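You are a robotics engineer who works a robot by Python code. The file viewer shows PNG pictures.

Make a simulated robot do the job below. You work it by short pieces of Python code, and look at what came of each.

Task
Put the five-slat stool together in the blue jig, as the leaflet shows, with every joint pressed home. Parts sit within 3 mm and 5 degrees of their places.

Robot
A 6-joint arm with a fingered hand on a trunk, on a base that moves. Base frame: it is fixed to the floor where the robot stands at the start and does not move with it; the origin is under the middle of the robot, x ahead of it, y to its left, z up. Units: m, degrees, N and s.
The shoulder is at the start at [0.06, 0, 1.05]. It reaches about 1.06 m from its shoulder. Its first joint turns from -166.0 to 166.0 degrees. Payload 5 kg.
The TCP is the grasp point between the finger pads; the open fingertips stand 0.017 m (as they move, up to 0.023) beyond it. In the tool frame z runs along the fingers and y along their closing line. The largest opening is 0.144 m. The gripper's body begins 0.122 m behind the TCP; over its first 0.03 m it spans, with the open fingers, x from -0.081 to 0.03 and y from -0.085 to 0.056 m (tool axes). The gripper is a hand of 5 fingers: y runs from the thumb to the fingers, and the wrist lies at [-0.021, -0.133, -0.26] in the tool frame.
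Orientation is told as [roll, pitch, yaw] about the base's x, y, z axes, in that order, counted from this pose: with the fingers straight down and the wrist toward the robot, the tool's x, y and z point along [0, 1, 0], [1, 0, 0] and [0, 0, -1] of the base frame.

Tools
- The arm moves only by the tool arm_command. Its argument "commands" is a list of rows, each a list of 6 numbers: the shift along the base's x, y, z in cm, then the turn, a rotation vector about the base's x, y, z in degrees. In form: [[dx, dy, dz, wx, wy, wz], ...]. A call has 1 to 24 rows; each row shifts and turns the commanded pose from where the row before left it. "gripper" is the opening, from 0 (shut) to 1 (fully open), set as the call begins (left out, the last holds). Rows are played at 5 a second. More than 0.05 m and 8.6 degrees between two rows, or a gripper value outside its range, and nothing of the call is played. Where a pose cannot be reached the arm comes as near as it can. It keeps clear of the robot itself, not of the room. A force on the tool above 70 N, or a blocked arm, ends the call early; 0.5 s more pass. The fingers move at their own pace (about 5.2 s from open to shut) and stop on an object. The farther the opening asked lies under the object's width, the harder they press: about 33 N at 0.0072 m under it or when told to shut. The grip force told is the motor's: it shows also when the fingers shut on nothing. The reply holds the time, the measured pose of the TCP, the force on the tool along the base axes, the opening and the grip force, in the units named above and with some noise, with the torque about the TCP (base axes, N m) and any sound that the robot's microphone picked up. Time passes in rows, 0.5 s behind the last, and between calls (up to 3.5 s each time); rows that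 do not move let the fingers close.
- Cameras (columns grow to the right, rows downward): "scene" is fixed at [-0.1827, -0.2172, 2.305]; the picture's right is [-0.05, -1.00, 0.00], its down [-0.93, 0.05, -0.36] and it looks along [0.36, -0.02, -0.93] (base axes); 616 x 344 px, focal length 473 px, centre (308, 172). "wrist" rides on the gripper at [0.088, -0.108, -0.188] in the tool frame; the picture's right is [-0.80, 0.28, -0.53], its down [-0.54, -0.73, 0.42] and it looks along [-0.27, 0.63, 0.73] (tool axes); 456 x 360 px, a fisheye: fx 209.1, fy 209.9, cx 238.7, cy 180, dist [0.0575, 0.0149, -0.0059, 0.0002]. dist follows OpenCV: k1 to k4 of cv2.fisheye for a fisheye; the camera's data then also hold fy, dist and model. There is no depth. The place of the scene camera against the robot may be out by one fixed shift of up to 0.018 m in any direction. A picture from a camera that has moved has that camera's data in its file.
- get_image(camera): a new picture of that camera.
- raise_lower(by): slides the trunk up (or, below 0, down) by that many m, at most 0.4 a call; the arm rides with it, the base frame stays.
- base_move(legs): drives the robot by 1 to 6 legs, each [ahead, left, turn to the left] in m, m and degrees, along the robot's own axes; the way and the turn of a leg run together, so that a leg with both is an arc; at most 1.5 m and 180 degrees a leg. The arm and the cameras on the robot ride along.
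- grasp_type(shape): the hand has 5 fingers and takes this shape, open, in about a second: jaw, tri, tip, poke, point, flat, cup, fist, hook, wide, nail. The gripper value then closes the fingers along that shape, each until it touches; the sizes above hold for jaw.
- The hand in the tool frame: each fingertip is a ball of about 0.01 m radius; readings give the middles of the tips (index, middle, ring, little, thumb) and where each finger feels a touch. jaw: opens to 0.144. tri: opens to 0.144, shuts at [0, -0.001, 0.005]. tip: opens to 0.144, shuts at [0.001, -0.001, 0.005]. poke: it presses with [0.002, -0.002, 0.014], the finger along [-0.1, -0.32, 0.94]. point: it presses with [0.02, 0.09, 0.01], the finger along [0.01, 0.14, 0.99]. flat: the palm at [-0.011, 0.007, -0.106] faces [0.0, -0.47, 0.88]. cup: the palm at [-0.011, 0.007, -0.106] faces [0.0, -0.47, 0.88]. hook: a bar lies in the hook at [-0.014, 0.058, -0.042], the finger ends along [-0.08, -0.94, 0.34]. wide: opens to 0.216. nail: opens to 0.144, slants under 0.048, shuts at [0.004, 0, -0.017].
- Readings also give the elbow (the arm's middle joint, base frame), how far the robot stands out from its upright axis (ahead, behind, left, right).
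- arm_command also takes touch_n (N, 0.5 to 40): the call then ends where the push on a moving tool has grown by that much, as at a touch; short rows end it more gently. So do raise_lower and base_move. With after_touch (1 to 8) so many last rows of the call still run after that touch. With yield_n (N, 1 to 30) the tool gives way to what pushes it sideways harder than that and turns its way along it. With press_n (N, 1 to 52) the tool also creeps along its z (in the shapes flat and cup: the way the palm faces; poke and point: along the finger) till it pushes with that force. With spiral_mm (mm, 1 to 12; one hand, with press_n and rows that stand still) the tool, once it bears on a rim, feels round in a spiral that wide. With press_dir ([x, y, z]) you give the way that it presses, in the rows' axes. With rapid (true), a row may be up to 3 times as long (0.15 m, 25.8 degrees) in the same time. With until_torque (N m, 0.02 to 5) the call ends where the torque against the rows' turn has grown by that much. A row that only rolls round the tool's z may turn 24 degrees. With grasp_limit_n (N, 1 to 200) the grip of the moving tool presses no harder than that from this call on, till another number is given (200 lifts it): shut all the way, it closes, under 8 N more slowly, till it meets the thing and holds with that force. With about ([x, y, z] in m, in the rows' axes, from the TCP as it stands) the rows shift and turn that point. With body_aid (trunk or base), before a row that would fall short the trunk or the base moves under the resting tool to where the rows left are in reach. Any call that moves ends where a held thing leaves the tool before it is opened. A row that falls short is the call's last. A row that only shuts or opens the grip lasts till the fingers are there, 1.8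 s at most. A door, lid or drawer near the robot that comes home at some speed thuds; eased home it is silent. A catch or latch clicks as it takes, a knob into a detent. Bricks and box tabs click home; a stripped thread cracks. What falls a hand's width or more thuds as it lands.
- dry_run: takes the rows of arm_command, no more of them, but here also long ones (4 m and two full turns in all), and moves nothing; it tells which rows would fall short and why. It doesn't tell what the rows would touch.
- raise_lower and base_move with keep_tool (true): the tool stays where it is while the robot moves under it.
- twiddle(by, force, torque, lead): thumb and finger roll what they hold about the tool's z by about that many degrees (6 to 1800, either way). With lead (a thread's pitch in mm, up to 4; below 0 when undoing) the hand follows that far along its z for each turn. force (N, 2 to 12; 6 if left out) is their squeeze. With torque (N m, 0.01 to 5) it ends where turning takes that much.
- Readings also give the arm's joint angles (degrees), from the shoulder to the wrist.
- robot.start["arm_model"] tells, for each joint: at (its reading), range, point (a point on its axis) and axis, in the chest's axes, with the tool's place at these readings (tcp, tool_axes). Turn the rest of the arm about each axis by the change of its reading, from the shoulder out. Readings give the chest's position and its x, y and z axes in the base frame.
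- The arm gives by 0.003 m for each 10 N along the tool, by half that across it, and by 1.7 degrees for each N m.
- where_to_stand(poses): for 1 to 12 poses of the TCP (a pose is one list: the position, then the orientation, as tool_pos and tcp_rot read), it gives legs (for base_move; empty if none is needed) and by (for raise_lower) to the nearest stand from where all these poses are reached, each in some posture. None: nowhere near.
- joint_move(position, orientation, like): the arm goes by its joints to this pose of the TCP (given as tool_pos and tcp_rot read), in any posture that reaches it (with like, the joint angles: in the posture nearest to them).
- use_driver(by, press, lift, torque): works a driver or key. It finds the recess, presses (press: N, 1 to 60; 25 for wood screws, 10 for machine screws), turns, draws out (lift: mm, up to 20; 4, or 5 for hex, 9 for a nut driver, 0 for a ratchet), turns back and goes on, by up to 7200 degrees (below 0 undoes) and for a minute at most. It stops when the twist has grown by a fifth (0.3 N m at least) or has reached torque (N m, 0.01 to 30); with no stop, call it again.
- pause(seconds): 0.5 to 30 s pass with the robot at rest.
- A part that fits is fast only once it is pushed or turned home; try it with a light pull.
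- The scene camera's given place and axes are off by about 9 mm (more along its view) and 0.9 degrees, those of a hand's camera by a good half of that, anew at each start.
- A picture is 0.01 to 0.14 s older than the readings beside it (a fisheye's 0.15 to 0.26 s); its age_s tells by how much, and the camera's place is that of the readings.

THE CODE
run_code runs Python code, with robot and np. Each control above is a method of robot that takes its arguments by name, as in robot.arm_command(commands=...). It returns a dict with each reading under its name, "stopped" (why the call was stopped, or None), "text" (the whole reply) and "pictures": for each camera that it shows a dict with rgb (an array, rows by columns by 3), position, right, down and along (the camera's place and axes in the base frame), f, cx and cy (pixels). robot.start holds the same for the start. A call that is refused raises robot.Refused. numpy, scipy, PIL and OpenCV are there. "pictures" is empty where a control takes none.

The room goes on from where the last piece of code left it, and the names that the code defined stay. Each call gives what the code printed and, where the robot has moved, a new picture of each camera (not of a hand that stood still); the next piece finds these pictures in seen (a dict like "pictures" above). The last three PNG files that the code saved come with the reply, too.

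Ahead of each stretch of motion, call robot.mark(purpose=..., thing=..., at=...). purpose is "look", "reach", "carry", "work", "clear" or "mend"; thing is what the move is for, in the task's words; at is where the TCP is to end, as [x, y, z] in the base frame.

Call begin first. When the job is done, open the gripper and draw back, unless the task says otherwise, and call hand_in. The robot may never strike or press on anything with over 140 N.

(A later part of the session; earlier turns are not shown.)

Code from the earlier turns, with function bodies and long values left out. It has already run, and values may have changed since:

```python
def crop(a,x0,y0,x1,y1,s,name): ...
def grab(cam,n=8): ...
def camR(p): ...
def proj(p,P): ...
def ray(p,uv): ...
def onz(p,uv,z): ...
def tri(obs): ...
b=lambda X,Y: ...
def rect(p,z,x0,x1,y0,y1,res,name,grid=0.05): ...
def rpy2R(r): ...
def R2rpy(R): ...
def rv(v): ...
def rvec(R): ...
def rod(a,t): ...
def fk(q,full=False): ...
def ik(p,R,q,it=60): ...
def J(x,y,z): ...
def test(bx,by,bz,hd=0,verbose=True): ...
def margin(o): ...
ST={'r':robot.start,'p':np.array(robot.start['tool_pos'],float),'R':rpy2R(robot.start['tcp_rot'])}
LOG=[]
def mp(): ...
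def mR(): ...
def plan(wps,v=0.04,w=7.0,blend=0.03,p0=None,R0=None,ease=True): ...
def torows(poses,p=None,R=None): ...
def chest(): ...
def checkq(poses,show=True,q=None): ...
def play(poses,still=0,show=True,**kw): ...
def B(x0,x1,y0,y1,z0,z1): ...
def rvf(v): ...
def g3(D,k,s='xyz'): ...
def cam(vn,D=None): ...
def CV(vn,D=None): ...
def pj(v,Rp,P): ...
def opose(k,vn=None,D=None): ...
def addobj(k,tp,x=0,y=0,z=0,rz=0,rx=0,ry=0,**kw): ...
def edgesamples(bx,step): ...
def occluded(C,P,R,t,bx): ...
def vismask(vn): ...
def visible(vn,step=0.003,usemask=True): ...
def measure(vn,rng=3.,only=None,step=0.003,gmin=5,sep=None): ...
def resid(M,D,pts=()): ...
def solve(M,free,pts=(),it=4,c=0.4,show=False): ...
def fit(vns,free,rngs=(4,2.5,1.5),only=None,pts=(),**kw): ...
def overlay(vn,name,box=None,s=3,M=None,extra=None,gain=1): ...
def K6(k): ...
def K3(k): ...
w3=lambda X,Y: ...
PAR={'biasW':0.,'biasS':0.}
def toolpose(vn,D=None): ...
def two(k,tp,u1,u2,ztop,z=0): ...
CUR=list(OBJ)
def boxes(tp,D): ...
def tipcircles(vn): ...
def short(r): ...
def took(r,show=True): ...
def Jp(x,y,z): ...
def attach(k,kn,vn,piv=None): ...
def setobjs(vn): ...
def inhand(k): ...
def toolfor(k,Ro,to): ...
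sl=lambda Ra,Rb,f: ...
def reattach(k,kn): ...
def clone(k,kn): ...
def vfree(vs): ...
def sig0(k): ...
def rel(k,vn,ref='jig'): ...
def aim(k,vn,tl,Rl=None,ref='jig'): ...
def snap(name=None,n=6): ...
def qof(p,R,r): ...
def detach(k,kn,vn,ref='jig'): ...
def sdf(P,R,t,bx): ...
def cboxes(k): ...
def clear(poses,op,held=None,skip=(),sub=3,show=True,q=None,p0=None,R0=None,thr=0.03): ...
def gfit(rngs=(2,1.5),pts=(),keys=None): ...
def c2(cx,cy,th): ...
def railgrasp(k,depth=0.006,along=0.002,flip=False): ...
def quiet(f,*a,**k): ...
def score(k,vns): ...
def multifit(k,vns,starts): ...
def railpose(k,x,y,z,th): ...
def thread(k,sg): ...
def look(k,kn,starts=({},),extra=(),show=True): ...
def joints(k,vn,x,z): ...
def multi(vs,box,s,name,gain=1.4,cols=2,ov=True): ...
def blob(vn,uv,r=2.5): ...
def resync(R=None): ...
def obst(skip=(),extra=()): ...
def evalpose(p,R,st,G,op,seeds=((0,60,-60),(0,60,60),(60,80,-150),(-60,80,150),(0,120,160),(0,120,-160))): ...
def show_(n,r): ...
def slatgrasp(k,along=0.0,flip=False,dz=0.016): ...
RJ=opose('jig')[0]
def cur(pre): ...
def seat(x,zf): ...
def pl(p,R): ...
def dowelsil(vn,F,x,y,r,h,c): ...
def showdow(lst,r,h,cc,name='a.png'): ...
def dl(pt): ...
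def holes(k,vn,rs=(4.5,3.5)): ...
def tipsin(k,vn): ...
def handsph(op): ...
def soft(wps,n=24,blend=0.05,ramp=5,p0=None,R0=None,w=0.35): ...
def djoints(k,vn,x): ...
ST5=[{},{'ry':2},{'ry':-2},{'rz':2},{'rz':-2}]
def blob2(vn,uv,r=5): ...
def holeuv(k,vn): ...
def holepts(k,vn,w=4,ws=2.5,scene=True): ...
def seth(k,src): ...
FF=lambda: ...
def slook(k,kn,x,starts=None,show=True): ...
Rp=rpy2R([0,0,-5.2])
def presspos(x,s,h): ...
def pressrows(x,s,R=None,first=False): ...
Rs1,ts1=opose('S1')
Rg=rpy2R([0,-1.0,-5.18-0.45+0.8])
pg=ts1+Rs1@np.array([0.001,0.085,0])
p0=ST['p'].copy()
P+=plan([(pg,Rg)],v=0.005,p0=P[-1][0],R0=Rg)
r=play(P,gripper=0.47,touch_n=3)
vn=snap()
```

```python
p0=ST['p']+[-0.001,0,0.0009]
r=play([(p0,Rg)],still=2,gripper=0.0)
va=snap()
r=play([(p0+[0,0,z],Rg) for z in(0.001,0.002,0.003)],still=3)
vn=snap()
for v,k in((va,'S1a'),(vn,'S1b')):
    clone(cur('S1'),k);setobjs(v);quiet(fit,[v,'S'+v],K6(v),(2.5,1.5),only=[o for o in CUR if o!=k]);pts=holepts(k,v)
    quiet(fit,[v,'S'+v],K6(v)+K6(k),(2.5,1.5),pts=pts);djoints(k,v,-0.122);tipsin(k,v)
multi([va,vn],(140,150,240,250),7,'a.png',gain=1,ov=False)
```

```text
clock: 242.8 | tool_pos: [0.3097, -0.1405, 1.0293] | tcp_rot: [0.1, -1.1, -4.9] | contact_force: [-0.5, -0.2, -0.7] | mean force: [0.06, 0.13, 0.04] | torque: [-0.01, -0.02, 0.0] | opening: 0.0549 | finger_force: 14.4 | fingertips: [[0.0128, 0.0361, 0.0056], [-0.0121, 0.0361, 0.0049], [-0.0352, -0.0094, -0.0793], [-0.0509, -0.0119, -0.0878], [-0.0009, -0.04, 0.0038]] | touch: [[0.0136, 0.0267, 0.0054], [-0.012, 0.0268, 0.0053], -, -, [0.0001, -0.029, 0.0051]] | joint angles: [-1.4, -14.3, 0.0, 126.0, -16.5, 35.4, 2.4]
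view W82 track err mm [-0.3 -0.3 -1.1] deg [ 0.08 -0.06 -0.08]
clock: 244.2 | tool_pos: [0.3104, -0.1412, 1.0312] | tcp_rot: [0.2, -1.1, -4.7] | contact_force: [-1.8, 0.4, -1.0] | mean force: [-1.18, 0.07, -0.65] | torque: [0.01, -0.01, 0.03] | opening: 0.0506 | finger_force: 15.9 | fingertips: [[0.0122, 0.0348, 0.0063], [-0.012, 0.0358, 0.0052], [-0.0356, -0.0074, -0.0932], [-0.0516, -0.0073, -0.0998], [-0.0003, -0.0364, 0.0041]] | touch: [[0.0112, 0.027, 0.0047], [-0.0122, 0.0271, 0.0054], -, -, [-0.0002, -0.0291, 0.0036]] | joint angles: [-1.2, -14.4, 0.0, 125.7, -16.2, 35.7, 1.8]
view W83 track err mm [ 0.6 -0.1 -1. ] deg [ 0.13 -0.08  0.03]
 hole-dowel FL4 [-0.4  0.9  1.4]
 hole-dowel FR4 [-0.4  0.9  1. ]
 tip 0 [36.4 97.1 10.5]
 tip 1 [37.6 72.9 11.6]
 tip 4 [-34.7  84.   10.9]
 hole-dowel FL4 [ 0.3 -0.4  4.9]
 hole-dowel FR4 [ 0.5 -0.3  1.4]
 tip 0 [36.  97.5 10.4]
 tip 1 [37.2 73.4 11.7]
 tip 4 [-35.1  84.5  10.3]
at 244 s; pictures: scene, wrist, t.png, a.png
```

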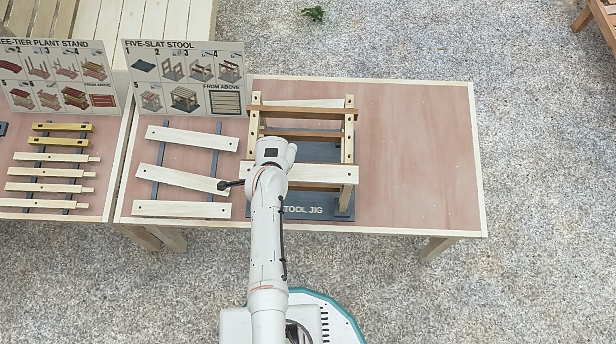

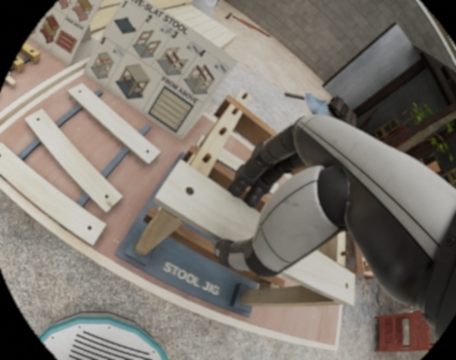

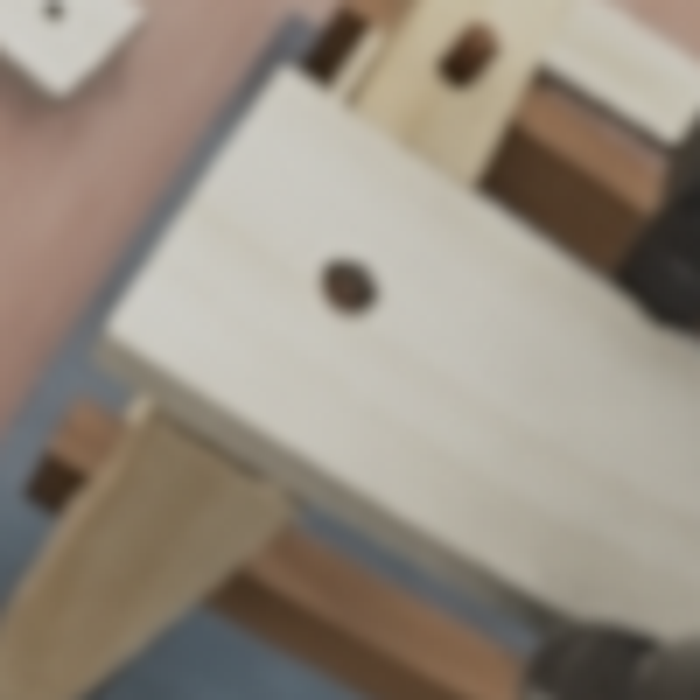

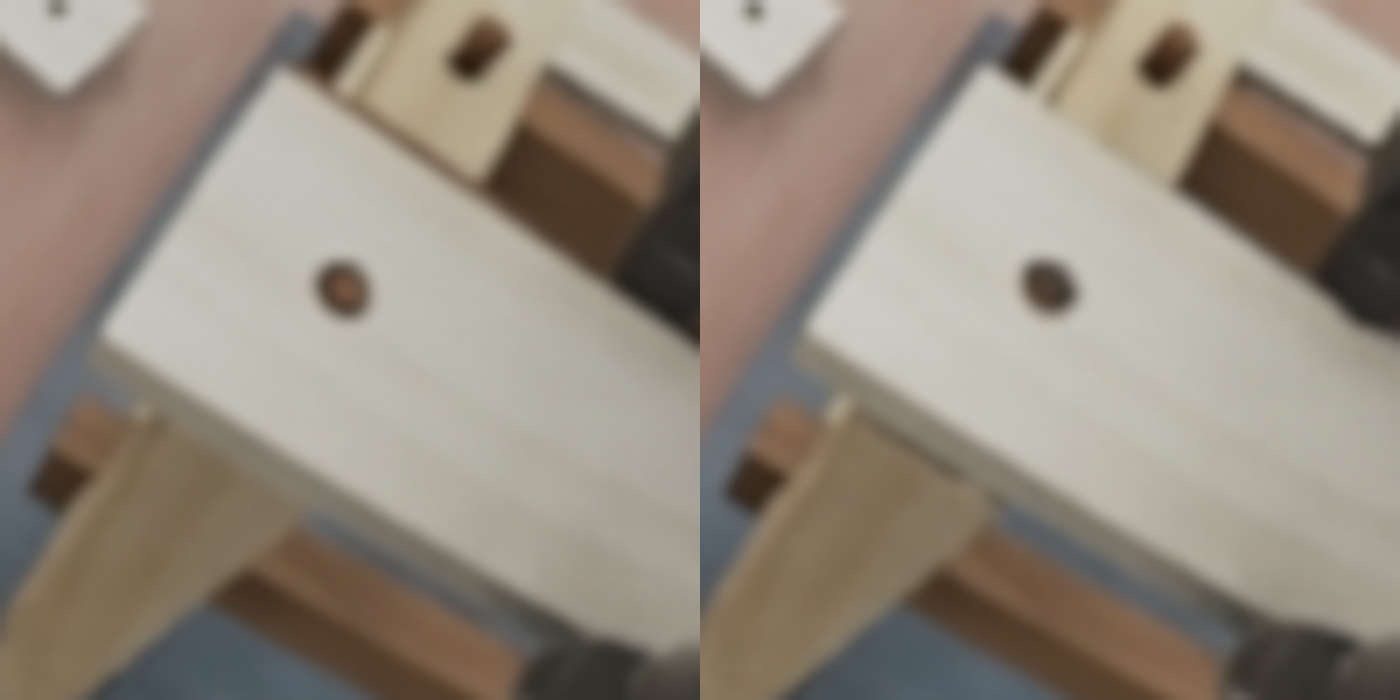

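```python
for l in LOG:
    c=l.get('clock',0)
    if 25<c<35 or 47<c<54 or 72<c<84 or 113<c<142 or 155<c<162 or c>222:
        print(c,l['tool_pos'],l['contact_force'],l.get('mean force'),l['finger_force'],(l['stopped'] or '')[:40],[ (k,l[k]) for k in l if 'sound' in k or 'hear' in k or 'press' in k])
print(set(k for l in LOG for k in l))
```

```text
25.8 [0.4381, -0.0982, 0.8518] [0.4, 0.3, -5.7] None 33.3  []
27.9 [0.4389, -0.098, 0.8231] [-0.4, 0.3, 0.2] None 33.2  []
29.4 [0.4385, -0.0976, 0.8211] [-1.0, 1.6, 13.3] [-1.1, 1.63, 13.87] 32.6  []
30.9 [0.4397, -0.0968, 0.8178] [-1.6, 0.0, 23.4] [-1.17, -0.65, 23.95] 32.5  []
32.0 [0.4384, -0.0986, 0.8262] [4.1, -0.4, -6.6] [3.44, -0.18, -6.46] 32.9  []
32.7 [0.4377, -0.0981, 0.8214] [-0.9, -0.2, 5.8] None 33.4  []
48.1 [0.4108, -0.3864, 0.8649] [0.1, -0.9, -6.6] None 33.2  []
48.8 [0.4105, -0.3875, 0.8508] [-0.6, -0.4, -6.2] None 32.9  []
51.1 [0.4097, -0.3885, 0.8232] [0.9, -0.1, -4.1] None 32.9 stopped in row 7: the force on the tool  []
52.3 [0.4107, -0.3866, 0.819] [-3.6, -2.8, 22.4] None 33.4  []
53.8 [0.4101, -0.3835, 0.824] [0.6, 1.9, 5.4] None 0.1  []
72.7 [0.5126, -0.2436, 0.8918] [0.4, -0.7, -1.0] None 32.8  []
73.7 [0.5131, -0.2426, 0.8862] [0.3, -0.8, -1.9] None 32.6  []
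75.8 [0.514, -0.2445, 0.858] [-0.2, -0.6, -1.9] None 32.6 stopped in row 8: the force on the tool  []
76.9 [0.5137, -0.2426, 0.8565] [-0.4, 0.5, -2.2] [0.13, -0.1, -1.3] 33.3  []
78.9 [0.5139, -0.2429, 0.8362] [0.5, 1.1, 1.5] None 33.0 stopped in row 6: the force on the tool  []
80.3 [0.5135, -0.2427, 0.8346] [-3.7, -2.2, 18.4] [-2.67, -2.1, 18.49] 33.4  []
81.4 [0.5141, -0.2415, 0.8188] [-1.8, 1.4, 12.8] [-1.56, -0.54, 13.33] 32.9  []
82.3 [0.5129, -0.2422, 0.8226] [0.4, 0.1, -0.8] [0.42, 0.62, -1.74] 32.9  []
83.2 [0.5134, -0.2439, 0.8216] [0.8, 0.7, 0.6] None 0.0  []
113.6 [0.3298, -0.2278, 0.8897] [0.4, 0.2, -1.7] None 33.3  []
115.7 [0.3307, -0.2252, 0.8615] [-0.6, -1.5, -1.1] None 32.9  []
116.9 [0.3328, -0.2254, 0.8569] [0.6, 0.1, -1.0] None 33.5 stopped in row 4: the force on the tool  []
118.0 [0.3317, -0.2263, 0.8562] [2.0, -2.7, 3.4] [1.86, -1.85, 3.34] 33.1  []
120.0 [0.3313, -0.227, 0.8328] [0.2, -0.5, 3.9] None 33.1  []
122.0 [0.3309, -0.2274, 0.8331] [0.1, -0.3, -0.3] None 0.0  []
122.8 [0.3299, -0.2256, 0.8654] [0.1, 0.1, 1.1] None 0.1  []
124.5 [0.336, -0.1591, 0.8654] [0.4, 0.7, -0.1] None 2.7  []
127.0 [0.3396, -0.1574, 0.8569] [2.1, -8.3, 48.6] [1.82, -6.17, 35.31] 18.2  []
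128.9 [0.3269, -0.2589, 0.8643] [-0.2, 0.0, -1.0] None 3.0  []
131.4 [0.3324, -0.2583, 0.8581] [-0.3, -7.9, 52.5] [-0.37, -4.8, 37.49] 15.1  []
132.3 [0.327, -0.2605, 0.8683] [1.2, 0.0, 0.8] None 19.7  []
134.1 [0.3316, -0.2262, 0.8666] [-0.8, 0.7, 0.0] None 0.1  []
135.8 [0.3299, -0.2265, 0.8376] [0.1, -1.0, -1.2] None 0.1  []
137.3 [0.3303, -0.2271, 0.8359] [-1.4, -1.9, -1.0] [0.09, -0.49, 0.11] 33.0  []
138.2 [0.3307, -0.2269, 0.8409] [-0.2, -1.4, -0.9] [-0.2, -1.49, -1.78] 33.4  []
138.9 [0.3309, -0.2269, 0.8424] [0.3, -2.0, -2.1] [-0.55, -2.31, -1.8] 32.7  []
140.0 [0.3314, -0.2265, 0.8346] [-4.5, -4.3, 16.1] None 33.3  []
141.3 [0.3304, -0.2262, 0.836] [0.1, -0.4, -0.2] [0.21, -0.25, 0.11] 0.1  []
155.4 [0.5139, -0.2235, 1.0588] [0.4, -0.4, -1.9] None 33.7  []
157.3 [0.5136, -0.2251, 1.0254] [-0.6, 0.7, -0.9] None 33.0  []
159.5 [0.5139, -0.2239, 0.9951] [-0.1, 1.1, -0.9] None 33.5  []
160.2 [0.5146, -0.2239, 0.9969] [-0.8, 1.9, 12.0] None 33.0  []
161.5 [0.5139, -0.2249, 0.994] [-0.3, 0.4, 0.0] [0.57, 0.19, 0.35] 0.0  []
222.3 [0.304, -0.2257, 1.0452] [0.9, -0.5, -1.2] None 16.5  []
225.1 [0.3037, -0.2235, 1.0303] [-0.1, 0.6, -0.6] [0.54, -0.8, 1.04] 16.1 stopped in row 11: the force on the tool []
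227.4 [0.3052, -0.2242, 1.0503] [0.0, -0.1, -0.3] None 0.2  []
229.7 [0.2906, -0.3705, 1.0441] [-0.1, 1.3, 0.1] None 11.6  []
231.9 [0.2919, -0.3712, 1.0411] [-5.0, 1.0, 32.4] [-5.81, 1.22, 33.58] 16.0  []
236.1 [0.3164, -0.081, 1.0408] [-5.5, 0.5, 33.8] [-5.21, -0.87, 33.02] 16.3  []
237.2 [0.3179, -0.0837, 1.0484] [0.1, -0.1, 0.2] None 15.6  []
241.7 [0.3106, -0.1403, 1.0284] [-0.3, 0.3, -0.2] None 0.0  []
242.8 [0.3097, -0.1405, 1.0293] [-0.5, -0.2, -0.7] [0.06, 0.13, 0.04] 14.4  []
244.2 [0.3104, -0.1412, 1.0312] [-1.8, 0.4, -1.0] [-1.18, 0.07, -0.65] 15.9  []
{'stands out', 'contact_force', 'stopped in row 7', 'touch', 'out of reach, approached as far as the arm can', 'clock', 'stopped in row 12', 'stopped in row 5', 'finger_force', 'stopped in row 6', 'shape', 'opening', 'torque', 'tool_pos', 'tcp_rot', 'elbow', 'trunk travel left (down, up)', 'text', 'chest position', 'mean force', 'stopped in row 4', 'fingertips', 'chest axes', 'robot x, y, heading', 'joint angles', "joints allow a turn about the tool's z of", 'stopped in row 8', 'stopped', 'stopped in row 11'}
at 244 s; pictures: none, as the robot has not moved
```

```python
CUR[CUR.index('S1b')]='S1'
p0=ST['p'].copy();R0=ST['R'].copy()
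robot.mark(purpose='work',thing='first slat',at=[float(x) for x in p0-[0,0,0.004]])
r=play([(p0-[0,0,z],R0) for z in(0.002,0.004)])
p0=ST['p'].copy()
pg,Rg=slatgrasp('sC',0.001,dz=0.0153);Rg=rv([0,0,0.8])@Rg
P0=[(p0,R0)]*2+[(p0+[0,0,z],R0) for z in(0.005,0.014)]
wps=[(p0+[0,0.005,0.04],R0),(Jp(-0.14,0.30,0.365),sl(R0,Rg,0.6)),(pg+[0,-0.008,0.17],Rg),(pg+[0,0,0.02],Rg)]
P1=plan(wps,v=0.042,w=7,blend=0.04,p0=P0[-1][0]);print(len(P1))
w,_=clear(P1,0.068,p0=P0[-1][0])
print(robot.dry_run(commands=torows(P0+P1))['text'][:200])
```

```text
clock: 244.9 | tool_pos: [0.31, -0.1426, 1.0281] | tcp_rot: [0.3, -1.2, -4.7] | contact_force: [-1.8, 1.1, 1.3] | torque: [0.05, -0.03, 0.03] | opening: 0.0503 | finger_force: 15.5 | fingertips: [[0.0122, 0.0348, 0.0063], [-0.012, 0.0339, 0.0042], [-0.036, -0.0066, -0.0924], [-0.0527, -0.0064, -0.1005], [-0.0003, -0.0364, 0.0041]] | touch: [[0.0132, 0.0269, 0.0054], [-0.012, 0.0273, 0.0049], -, -, [0.0002, -0.0291, 0.004]] | joint angles: [-1.2, -14.2, 0.0, 126.0, -16.2, 35.2, 2.1]
16
0 [-0.122  0.093  0.355] [ -2. -16. 123. -18.  40.   2.] dq5  tips-S1 13 tips-RUN 19
1 [-0.124  0.12   0.367] [ -7. -16. 122. -23.  43.   7.] dq5  tips-S1 23
2 [-0.128  0.16   0.367] [-13. -14. 120. -29.  45.  16.] dq9  tips-S1 28
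3 [-0.131  0.201  0.366] [-19. -12. 119. -35.  47.  24.] dq8  tips-S1 27
4 [-0.135  0.242  0.366] [-25. -10. 116. -39.  50.  31.] dq6  tips-S1 38
5 [-0.138  0.281  0.364] [-30.  -7. 113. -43.  52.  37.] dq5  tips-S1 69
6 [-0.142  0.311  0.344] [-34.  -3. 113. -46.  52.  43.] dq6  fingers-S1 91
7 [-0.145  0.333  0.311] [-36.   0. 114. -49.  49.  50.] dq7  fingers-S1 90
8 [-0.149  0.355  0.276] [-38.   4. 115. -52.  46.  58.] dq7  fingers-S1 94
9 [-0.152  0.376  0.241] [-41.   8. 115. -56.  43.  65.] dq7  fingers-S1 110
10 [-0.155  0.395  0.206] [-43.  13. 114. -60.  41.  73.] dq7  palm-S1 129
11 [-0.157  0.405  0.167] [-43.  17. 115. -64.  38.  81.] dq8  tips-sC 128
12 [-0.157  0.407  0.127] [-44.  22. 115. -71.  35.  90.] dq9  tips-sC 88
13 [-0.157  0.409  0.086] [-44.  27. 115. -78.  33. 100.] dq9  tips-sC 49
14 [-0.157  0.411  0.059] [-44.  30. 115. -83.  32. 106.] dq6  tips-sC 24
15 [-0.157  0.411  0.046] [-44.  32. 115. -85.  32. 109.] dq3  tips-sC 13 tips-sB 24 tips-table 29
every row is in reach
fingertips at the last pose, as now bent (base frame): [[0.34, 0.195, 0.74], [0.337, 0.172, 0.741], [0.295, 0.151, 0.839], [0.293, 0.134, 0.846], [0.267, 0.189, 0.742]]
at 245 s; pictures: scene, wrist
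```

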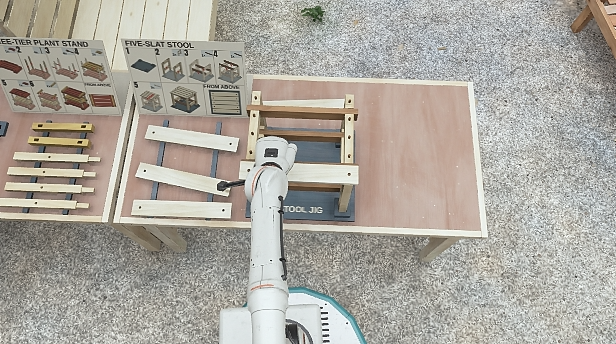

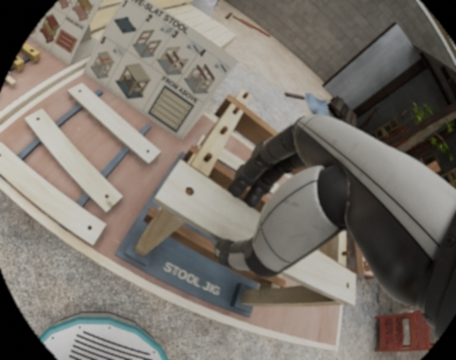

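```python
robot.mark(purpose='clear',thing='first slat',at=[float(x) for x in P0[-1][0]])
r=play(P0,gripper=0.46,show=False)
robot.mark(purpose='reach',thing='second slat',at=[float(x) for x in pg])
r=play(P1)
vn=snap();clone('sC','sC2');setobjs(vn)
quiet(fit,[vn,'S'+vn],K6(vn),(4,2.5,1.5));pts=holepts('sC2',vn)
M=fit([vn,'S'+vn],K3('sC2')+['sC2.z']+K6(vn),(2.5,1.5),pts=pts);tipsin('sC2',vn);print(PAR['sC.z'],PAR['sB.z'],PAR['sA.z'])
overlay(vn,'a.png',(30,50,380,340),4,M,gain=1.1)
```

```text
clock: 251.3 | tool_pos: [0.3054, 0.1849, 0.7469] | tcp_rot: [0.0, -0.4, -4.4] | contact_force: [-0.4, -0.3, 0.2] | torque: [-0.03, 0.03, -0.03] | opening: 0.0676 | finger_force: 0.0 | fingertips: [[0.0133, 0.0435, 0.0044], [-0.012, 0.044, 0.0046], [-0.036, -0.0111, -0.0786], [-0.0508, -0.0113, -0.087], [-0.0008, -0.0442, 0.0036]] | joint angles: [-44.0, 32.1, 0.0, 114.6, -86.1, 32.0, 110.1]
view W84 track err mm [ 2.4 -1.5 -0.2] deg [-0.04 -0.37 -0.22]
n 2746 med|r| 0.121
sC2.x 302.6±0.2; sC2.y 185.1±0.2; sC2.rz -4.94±0.05; sC2.z 11.8±0.2; W84.x -0.5±0.2; W84.y -0.2±0.3; W84.z -1.2±0.2; W84.rx -0.01±0.05; W84.ry 0.00±0.05; W84.rz 0.04±0.05
 tip 0 [45.7 13.6 28.7]
 tip 1 [ 46.5 -11.7  28.6]
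 tip 4 [-41.8  -1.4  29. ]
0.010716304766218765 0.011693036003257433 0.012126436778364022
at 251 s; pictures: scene, wrist, a.png
```

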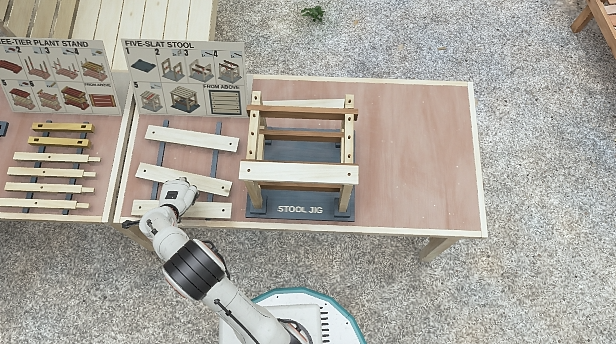

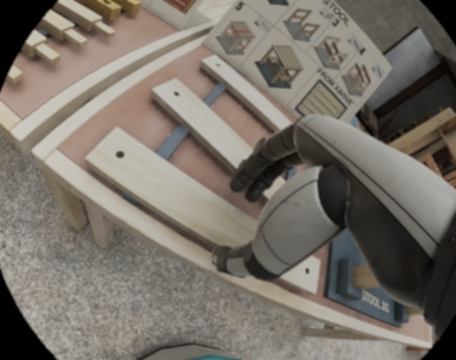

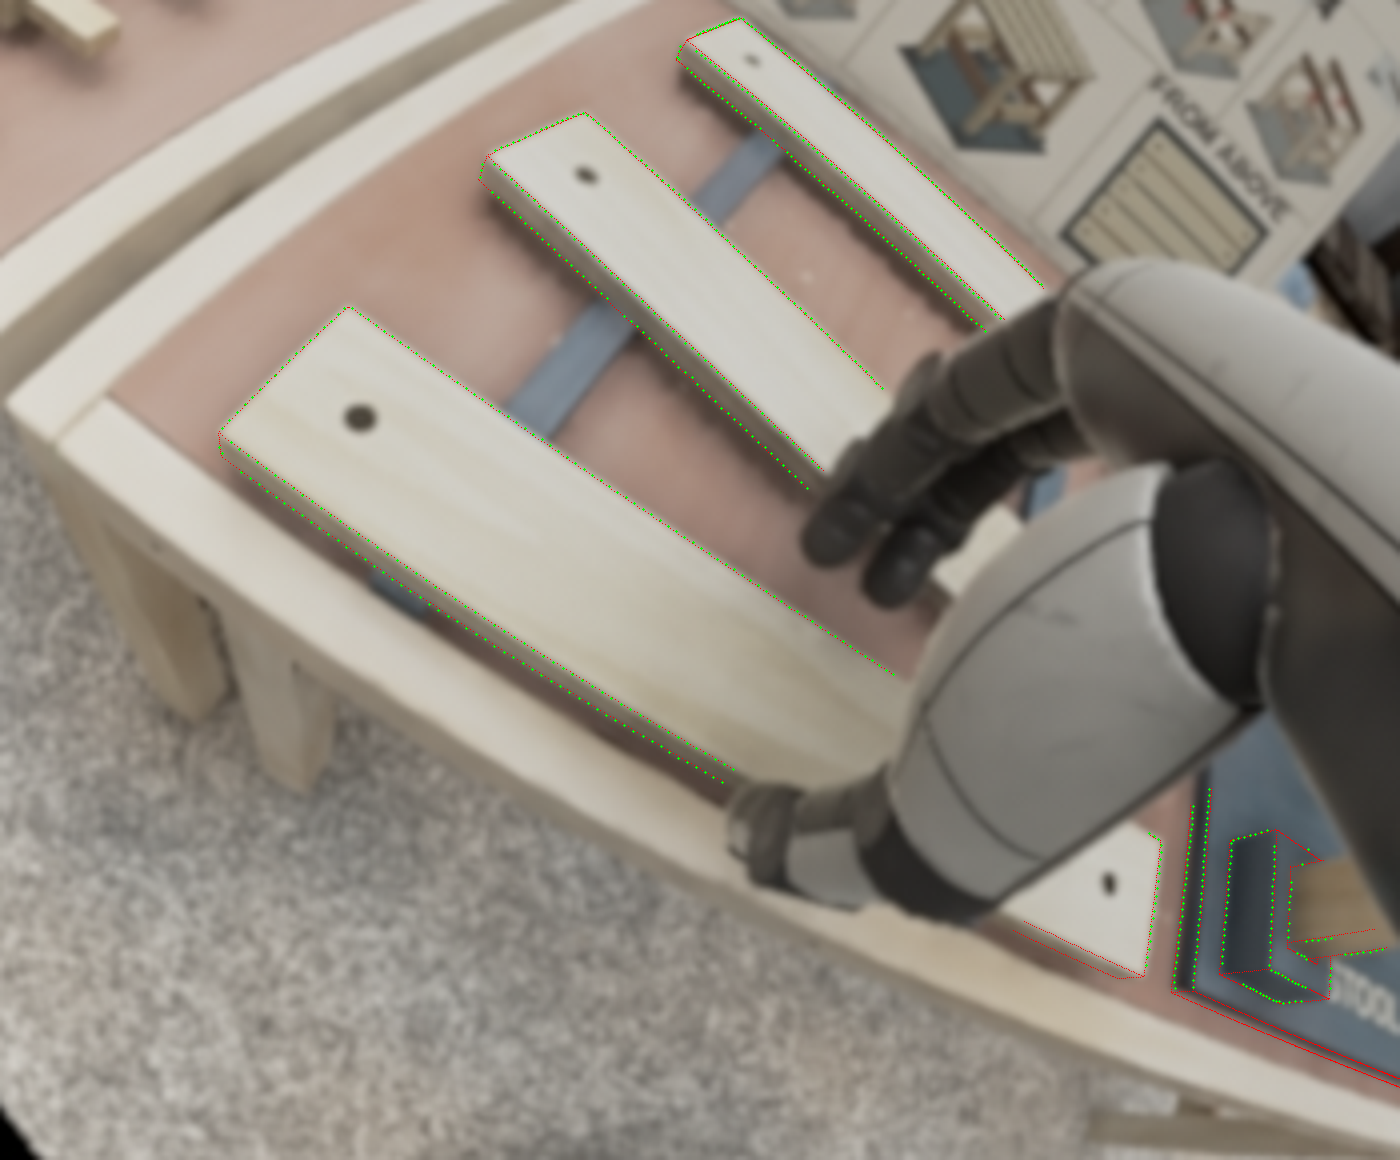

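```python
r=play(plan([(ST['p']+[-0.0012,0,-0.0188],rv([0,0.8,0])@ST['R'])],v=0.006),show=False)
vn=snap();pts=holepts('sC2',vn);quiet(fit,[vn,'S'+vn],K6(vn),(2.5,1.5),pts=pts);tipsin('sC2',vn)
def tipz(k,vn):
    R,t=opose(k,vn);Rt,pt=toolpose(vn);return np.array([R.T@(pt+Rt@np.array(ST['r']['fingertips'][i])-t) for i in(0,1,4)])*1e3
assert 8.5<tipz('sC2',vn)[2,2]<12
r=play([],still=2,gripper=0.0,grasp_limit_n=18)
vn=snap();clone('sC2','sC3');setobjs(vn);multifit('sC3',[vn,'S'+vn],[{},{'rz':2},{'rz':-2},{'x':.003},{'x':-.003}])
pts=holepts('sC3',vn);M=fit([vn,'S'+vn],K6('sC3')+K6(vn),(2.5,1.5),pts=pts);tipsin('sC3',vn)
```

```text
view W85 track err mm [ 1.1 -0.6  0. ] deg [-0.21 -0.11 -0.23]
 tip 0 [44.3 13.7 10.2]
 tip 1 [ 45.  -11.6  10.1]
 tip 4 [-43.3  -1.2  12. ]
Traceback (most recent call last):
  File "code128", line 5, in <module>
    assert 8.5<tipz('sC2',vn)[2,2]<12
           ^^^^^^^^^^^^^^^^^^^^^^^^^^
AssertionError
at 253 s; pictures: scene, wrist
```

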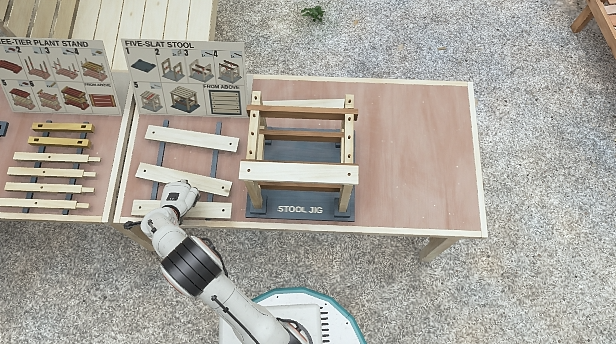

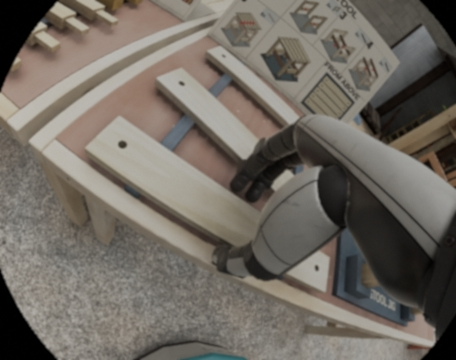

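```python
r=play([(ST['p']+[0,0,-0.001],ST['R'])],still=5,gripper=0.0,grasp_limit_n=18)
vn=snap();clone('sC2','sC3');setobjs(vn);multifit('sC3',[vn,'S'+vn],[{},{'rz':2},{'rz':-2},{'x':.003},{'x':-.003}])
pts=holepts('sC3',vn);M=fit([vn,'S'+vn],K6('sC3')+K6(vn),(2.5,1.5),pts=pts);tipsin('sC3',vn)
```

```text
clock: 254.4 | tool_pos: [0.3037, 0.1852, 0.7271] | tcp_rot: [-0.2, 0.6, -4.4] | contact_force: [-0.3, 0.4, 0.2] | mean force: [-0.08, 0.13, 0.15] | torque: [0.01, 0.0, -0.06] | opening: 0.0508 | finger_force: 18.0 | fingertips: [[0.0119, 0.0364, 0.0067], [-0.0121, 0.0349, 0.0054], [-0.0351, -0.0097, -0.0871], [-0.0524, -0.0104, -0.096], [0.0, -0.0358, 0.0039]] | touch: [[0.0119, 0.0283, 0.0062], [-0.0114, 0.0274, 0.0042], -, -, [-0.0003, -0.0286, 0.0045]] | joint angles: [-43.8, 34.7, 0.0, 113.7, -86.9, 31.1, 111.8]
view W86 track err mm [ 1.4 -1.5 -0.4] deg [-0.11 -0.13 -0.26]
best 230.2 {}
n 2744 med|r| 0.128
sC3.x 303.7±0.3; sC3.y 184.8±0.3; sC3.z 11.8±0.3; sC3.rx -0.05±0.14; sC3.ry 0.07±0.28; sC3.rz -5.19±0.09; W86.x 0.4±0.2; W86.y 0.2±0.3; W86.z -0.3±0.2; W86.rx -0.03±0.06; W86.ry 0.00±0.05; W86.rz 0.07±0.05
 tip 0 [36.  12.7  6.5]
 tip 1 [ 34.8 -11.3   7.9]
 tip 4 [-36.   -0.2  10.1]
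at 254 s; pictures: scene, wrist
```

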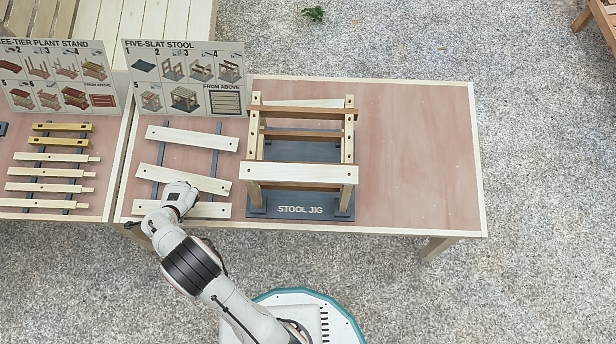

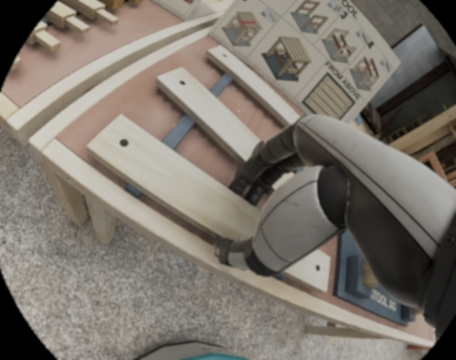

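```python
attach('sC3','sCh',vn,piv=[0,0.001,0.009])
def sseat(x,tilt):
    t,Rr=seat(x,PAR['f.H']);t=t+[-0.0004*np.sign(tilt),0,0];t[2]=0.3114;return t,Rr@rv([0,tilt,0])
X=-0.061;tsl,Rsl=sseat(X,10)
robot.mark(purpose='carry',thing='second slat',at=[float(x) for x in aim('sCh',vn,tsl+[0,0,0.007],Rsl)[0]])
e,a=rel('sCh',vn)
wps=[aim('sCh',vn,e+[0,0,0.04],rv(a)),aim('sCh',vn,[-0.11,0.40,0.365],sl(rv(a),Rsl,0.6)),aim('sCh',vn,tsl+[0,0.02,0.05],Rsl),aim('sCh',vn,tsl+[0,0,0.024],Rsl)]
P=soft(wps,24,0.05);w,_=clear(P,0.052,'sCh')
t_=robot.dry_run(commands=torows(P))['text'];print(t_[:100])
assert w>0.004 and t_.startswith('every')
r=play(P)
if not r['stopped']: vn=slook('sCh','sCi',X,starts=ST5)
```

```text
0 [-0.158  0.411  0.032] [-44.  33. 114. -86.  31. 111.] dq1  tips-table 11 held-table 14 tips-sB 16 held-sB 24
1 [-0.158  0.411  0.045] [-44.  32. 115. -83.  31. 107.] dq3  tips-table 19 tips-sB 21 held-table 22 held-sB 24
2 [-0.157  0.411  0.067] [-44.  29. 115. -78.  32. 102.] dq5  held-sB 27
3 [-0.154  0.41   0.096] [-43.  26. 114. -72.  33.  93.] dq8  held-sB 44
4 [-0.148  0.409  0.133] [-42.  22. 113. -63.  36.  82.] dq11  held-RLN2 69
5 [-0.142  0.408  0.172] [-42.  19. 111. -56.  39.  71.] dq10  held-RLN2 67
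6 [-0.136  0.407  0.212] [-41.  16. 108. -51.  44.  61.] dq9  held-RLN2 71
7 [-0.13   0.406  0.251] [-40.  14. 104. -47.  49.  53.] dq8  held-RUN 65
8 [-0.124  0.404  0.29 ] [-39.  13. 100. -44.  55.  46.] dq7  held-RUN 61
9 [-0.118  0.403  0.33 ] [-38.  12.  95. -43.  60.  39.] dq6  held-S1 59
10 [-0.112  0.396  0.364] [-37.  11.  91. -42.  66.  33.] dq5  held-S1 56
11 [-0.107  0.371  0.378] [-34.   9.  91. -40.  67.  29.] dq4  held-S1 47
12 [-0.102  0.333  0.379] [-30.   7.  94. -37.  65.  25.] dq3  held-S1 39
13 [-0.096  0.293  0.378] [-26.   4.  97. -34.  63.  20.] dq4  held-S1 40
14 [-0.091  0.254  0.378] [-21.   2. 100. -31.  62.  15.] dq5  held-FL4 39
15 [-0.086  0.214  0.378] [-16.   1. 101. -28.  61.  10.] dq5  held-FL4 38
16 [-0.081  0.175  0.377] [-11.  -0. 102. -25.  60.   3.] dq6  tips-FL4 36
17 [-0.076  0.135  0.377] [ -6.  -1. 103. -22.  60.  -3.] dq6  tips-FL4 34
18 [-0.071  0.096  0.376] [ -1.  -1. 103. -19.  60. -10.] dq6  tips-FL4 36
19 [-0.066  0.059  0.375] [  4.   0. 102. -16.  60. -16.] dq6  held-FL4 39
20 [-0.063  0.032  0.371] [  7.   1. 102. -14.  60. -20.] dq4  held-FR4 32
21 [-0.062  0.015  0.361] [ 10.   2. 102. -12.  58. -22.] dq2  held-FR4 25 held-S1 28 tips-S1 28 held-FL4 30
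22 [-0.061  0.005  0.353] [ 11.   2. 103. -11.  57. -23.] dq1  tips-S1 20 held-S1 20 held-FR4 23 held-FL4 25
23 [-0.061  0.002  0.35 ] [ 11.   2. 103. -11.  57. -24.] dq0  tips-S1 16 held-S1 17 held-FR4 19 held-FL4 21
every row is in reach
fingertips at the last pose, as now bent (base frame): [[0.399, -0.221, 1.037]
clock: 260.2 | tool_pos: [0.3641, -0.2302, 1.0507] | tcp_rot: [0.2, 10.4, -4.4] | contact_force: [-0.2, -0.2, -1.3] | torque: [-0.01, 0.0, 0.02] | opening: 0.0498 | finger_force: 17.8 | fingertips: [[0.0125, 0.0349, 0.0055], [-0.0121, 0.0349, 0.0054], [-0.0358, -0.007, -0.0926], [-0.0528, -0.0077, -0.1001], [-0.0007, -0.0372, 0.0043]] | touch: [[0.0117, 0.0281, 0.0062], [-0.0125, 0.0284, 0.0047], -, -, [0.0011, -0.0279, 0.004]] | joint angles: [10.9, 2.6, 0.0, 102.7, -10.9, 56.3, -23.3]
view W87 track err mm [ 2.1 -0.5  0.4] deg [ 0.02 -0.38 -0.07]
best 203.7 {}
n 2528 med|r| 0.124
sCi.x 0.8±0.2; sCi.y -0.2±0.1; sCi.z 5.1±0.2; sCi.rx -0.28±0.28; sCi.ry -0.06±0.14; sCi.rz -0.35±0.08; W87.x -0.4±0.1; W87.y -0.6±0.1; W87.z -0.8±0.2; W87.rx 0.01±0.04; W87.ry 0.10±0.03; W87.rz -0.15±0.02
 holes res [-0.05 -0.14  0.14 -0.05  0.04 -0.14  0.36  0.21]
in jig mm [-61.9   0.4 335.5] deg [0.22 9.59 0.07]
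 tip 0 [35. 13.  8.]
 tip 1 [ 35.2 -11.6   8.2]
 tip 4 [-37.   -0.8  10.3]
 hole-dowel FL4 [-1.7  0.4 25.5]
 hole-dowel FR4 [-0.2  0.4 23.5]
at 260 s; pictures: scene, wrist, a.png
```

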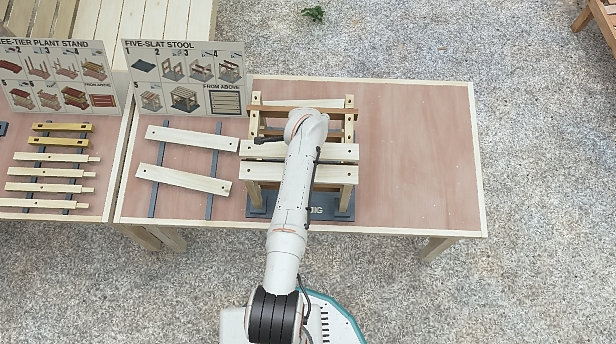

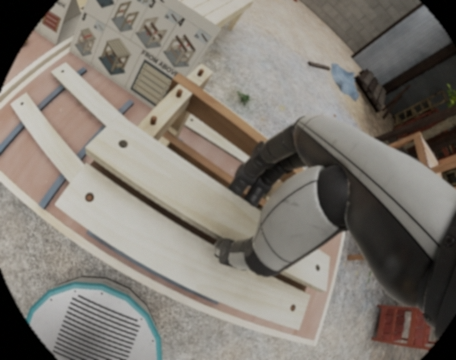

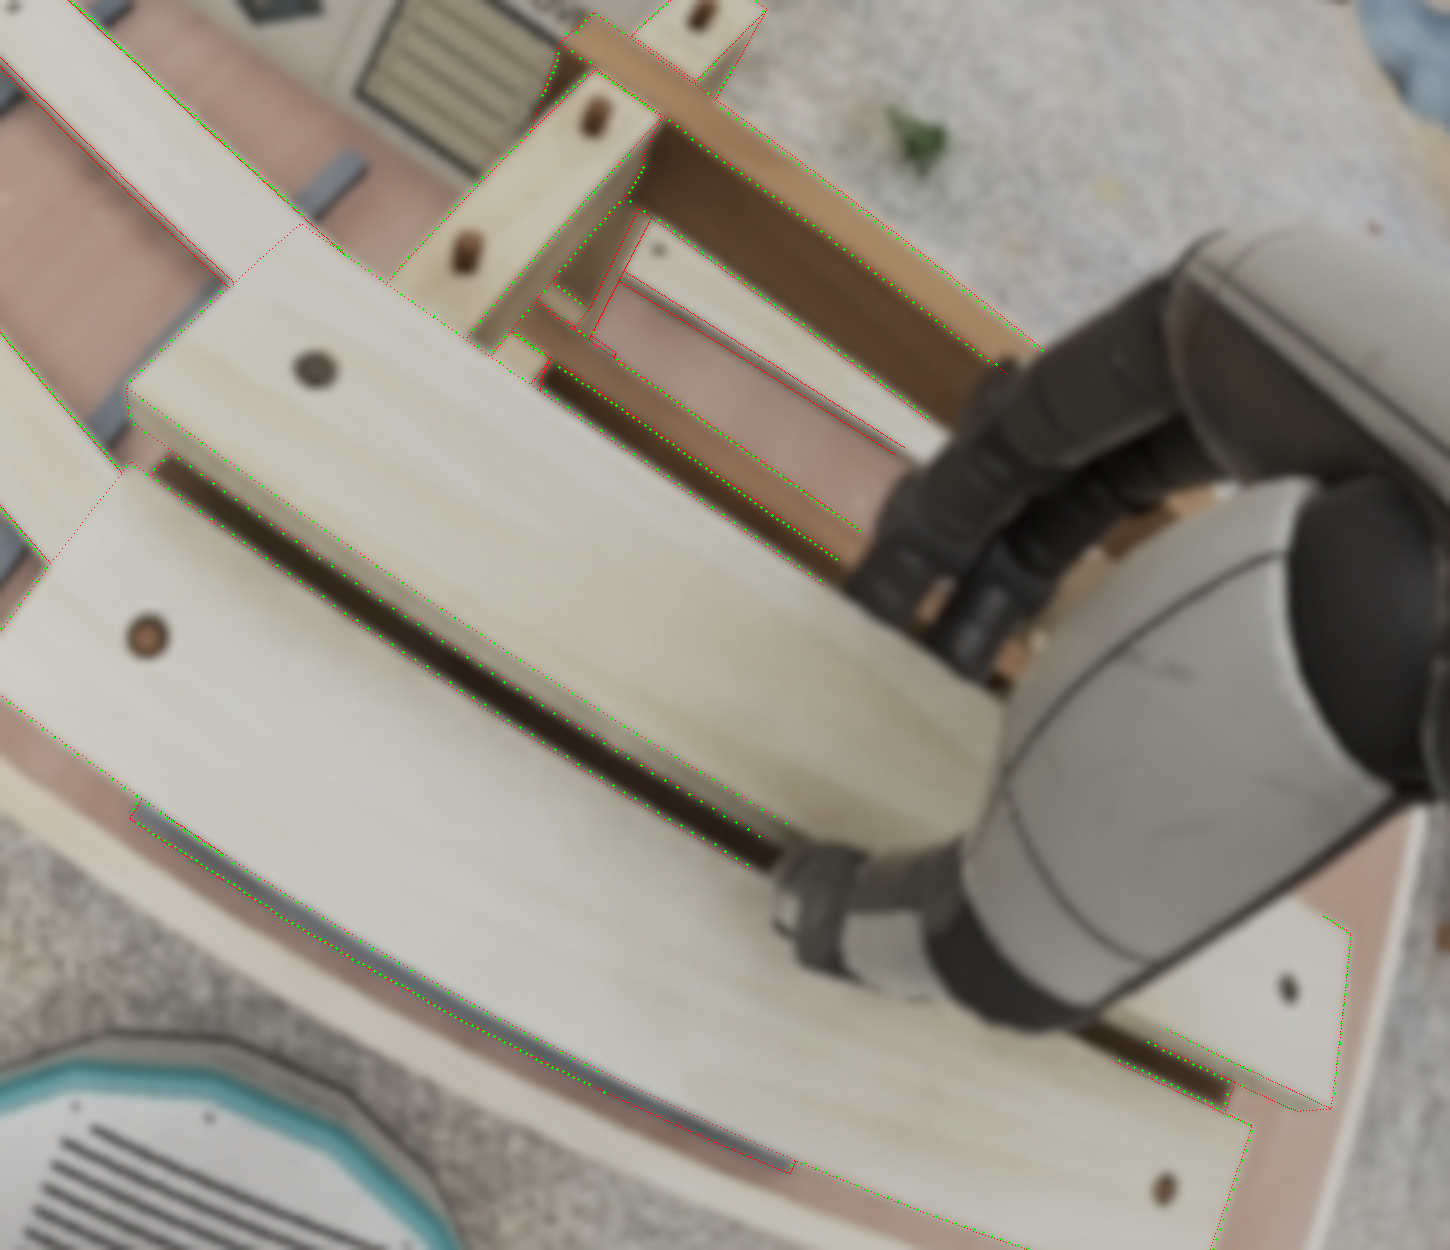

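```python
r=play(plan([aim('sCi',vn,tsl+[0,0,0.015],Rsl)],v=0.004,w=0.5),show=False)
vn=slook('sCi','sCj',X,show=False)
```

```text
view W88 track err mm [ 0.8 -0.4 -0.6] deg [ 0.22 -0.13 -0.26]
n 2421 med|r| 0.124
sCj.x 0.6±0.2; sCj.y -0.3±0.1; sCj.z 4.9±0.2; sCj.rx 0.14±0.29; sCj.ry 0.13±0.14; sCj.rz -0.05±0.08; W88.x 0.5±0.1; W88.y 0.1±0.1; W88.z -0.2±0.2; W88.rx 0.01±0.04; W88.ry -0.01±0.03; W88.rz -0.13±0.02
 holes res [ 0.04 -0.15  0.02 -0.02  0.07 -0.09 -0.02  0.18]
in jig mm [-61.9   0.8 326.3] deg [ 0.36 10.3  -0.37]
 tip 0 [35.1 13.1  7.9]
 tip 1 [ 35.3 -11.5   8.1]
 tip 4 [-36.9  -0.6  10. ]
 hole-dowel FL4 [-0.5  0.7 16.5]
 hole-dowel FR4 [-1.3  0.8 14. ]
at 261 s; pictures: scene, wrist
```

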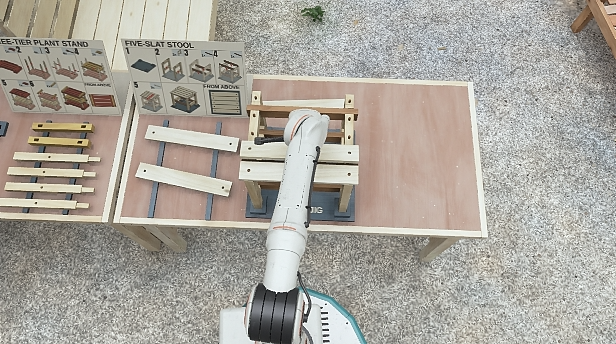

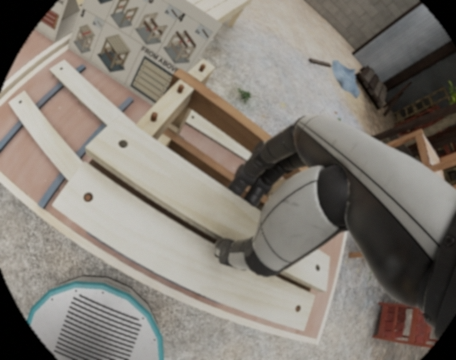

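```python
r=play(plan([aim('sCj',vn,tsl+[0,0,0.0132],Rsl),aim('sCj',vn,tsl+[0,0,0.007],Rsl)],v=0.002,w=0.5,blend=0,ease=False),still=2,touch_n=3)
vn=slook('sCj','sCk',X,starts=ST5)
```

```text
clock: 263.2 | tool_pos: [0.364, -0.2314, 1.0354] | tcp_rot: [-0.4, 10.4, -4.5] | contact_force: [0.6, -0.9, -0.5] | torque: [0.0, 0.06, -0.02] | opening: 0.0498 | finger_force: 18.0 | fingertips: [[0.0125, 0.0349, 0.0055], [-0.0121, 0.0349, 0.0054], [-0.0358, -0.007, -0.0926], [-0.0528, -0.0077, -0.1001], [-0.0007, -0.0372, 0.0043]] | touch: [[0.0119, 0.028, 0.007], [-0.0125, 0.0286, 0.0049], -, -, [-0.0002, -0.0291, 0.0047]] | joint angles: [10.6, 3.2, 0.0, 104.1, -10.9, 54.0, -22.2] | stopped in row 6: the force on the tool changed by as much as was asked; the commanded pose now lies on the row's line, as far along as the tool got
view W89 track err mm [-0.2 -0.2 -0.5] deg [ 0.06  0.1  -0.07]
best 197.9 {'rz': 2}
n 2477 med|r| 0.118
sCk.x 0.7±0.2; sCk.y -0.3±0.1; sCk.z 4.9±0.2; sCk.rx 0.13±0.33; sCk.ry 0.30±0.15; sCk.rz 0.32±0.08; W89.x -0.2±0.1; W89.y 0.2±0.1; W89.z -0.7±0.2; W89.rx 0.06±0.04; W89.ry 0.11±0.03; W89.rz -0.18±0.02
 holes res [-0.   -0.08 -0.06  0.02  0.11 -0.03  0.05  0.3 ]
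in jig mm [-61.9   0.4 319.9] deg [ 0.12 10.03 -0.31]
 tip 0 [35.  13.2  7.9]
 tip 1 [ 35.4 -11.4   8.2]
 tip 4 [-36.9  -0.9  10. ]
 hole-dowel FL4 [-0.7  0.3  9.6]
 hole-dowel FR4 [-1.1  0.4  8.3]
at 263 s; pictures: scene, wrist, a.png
```

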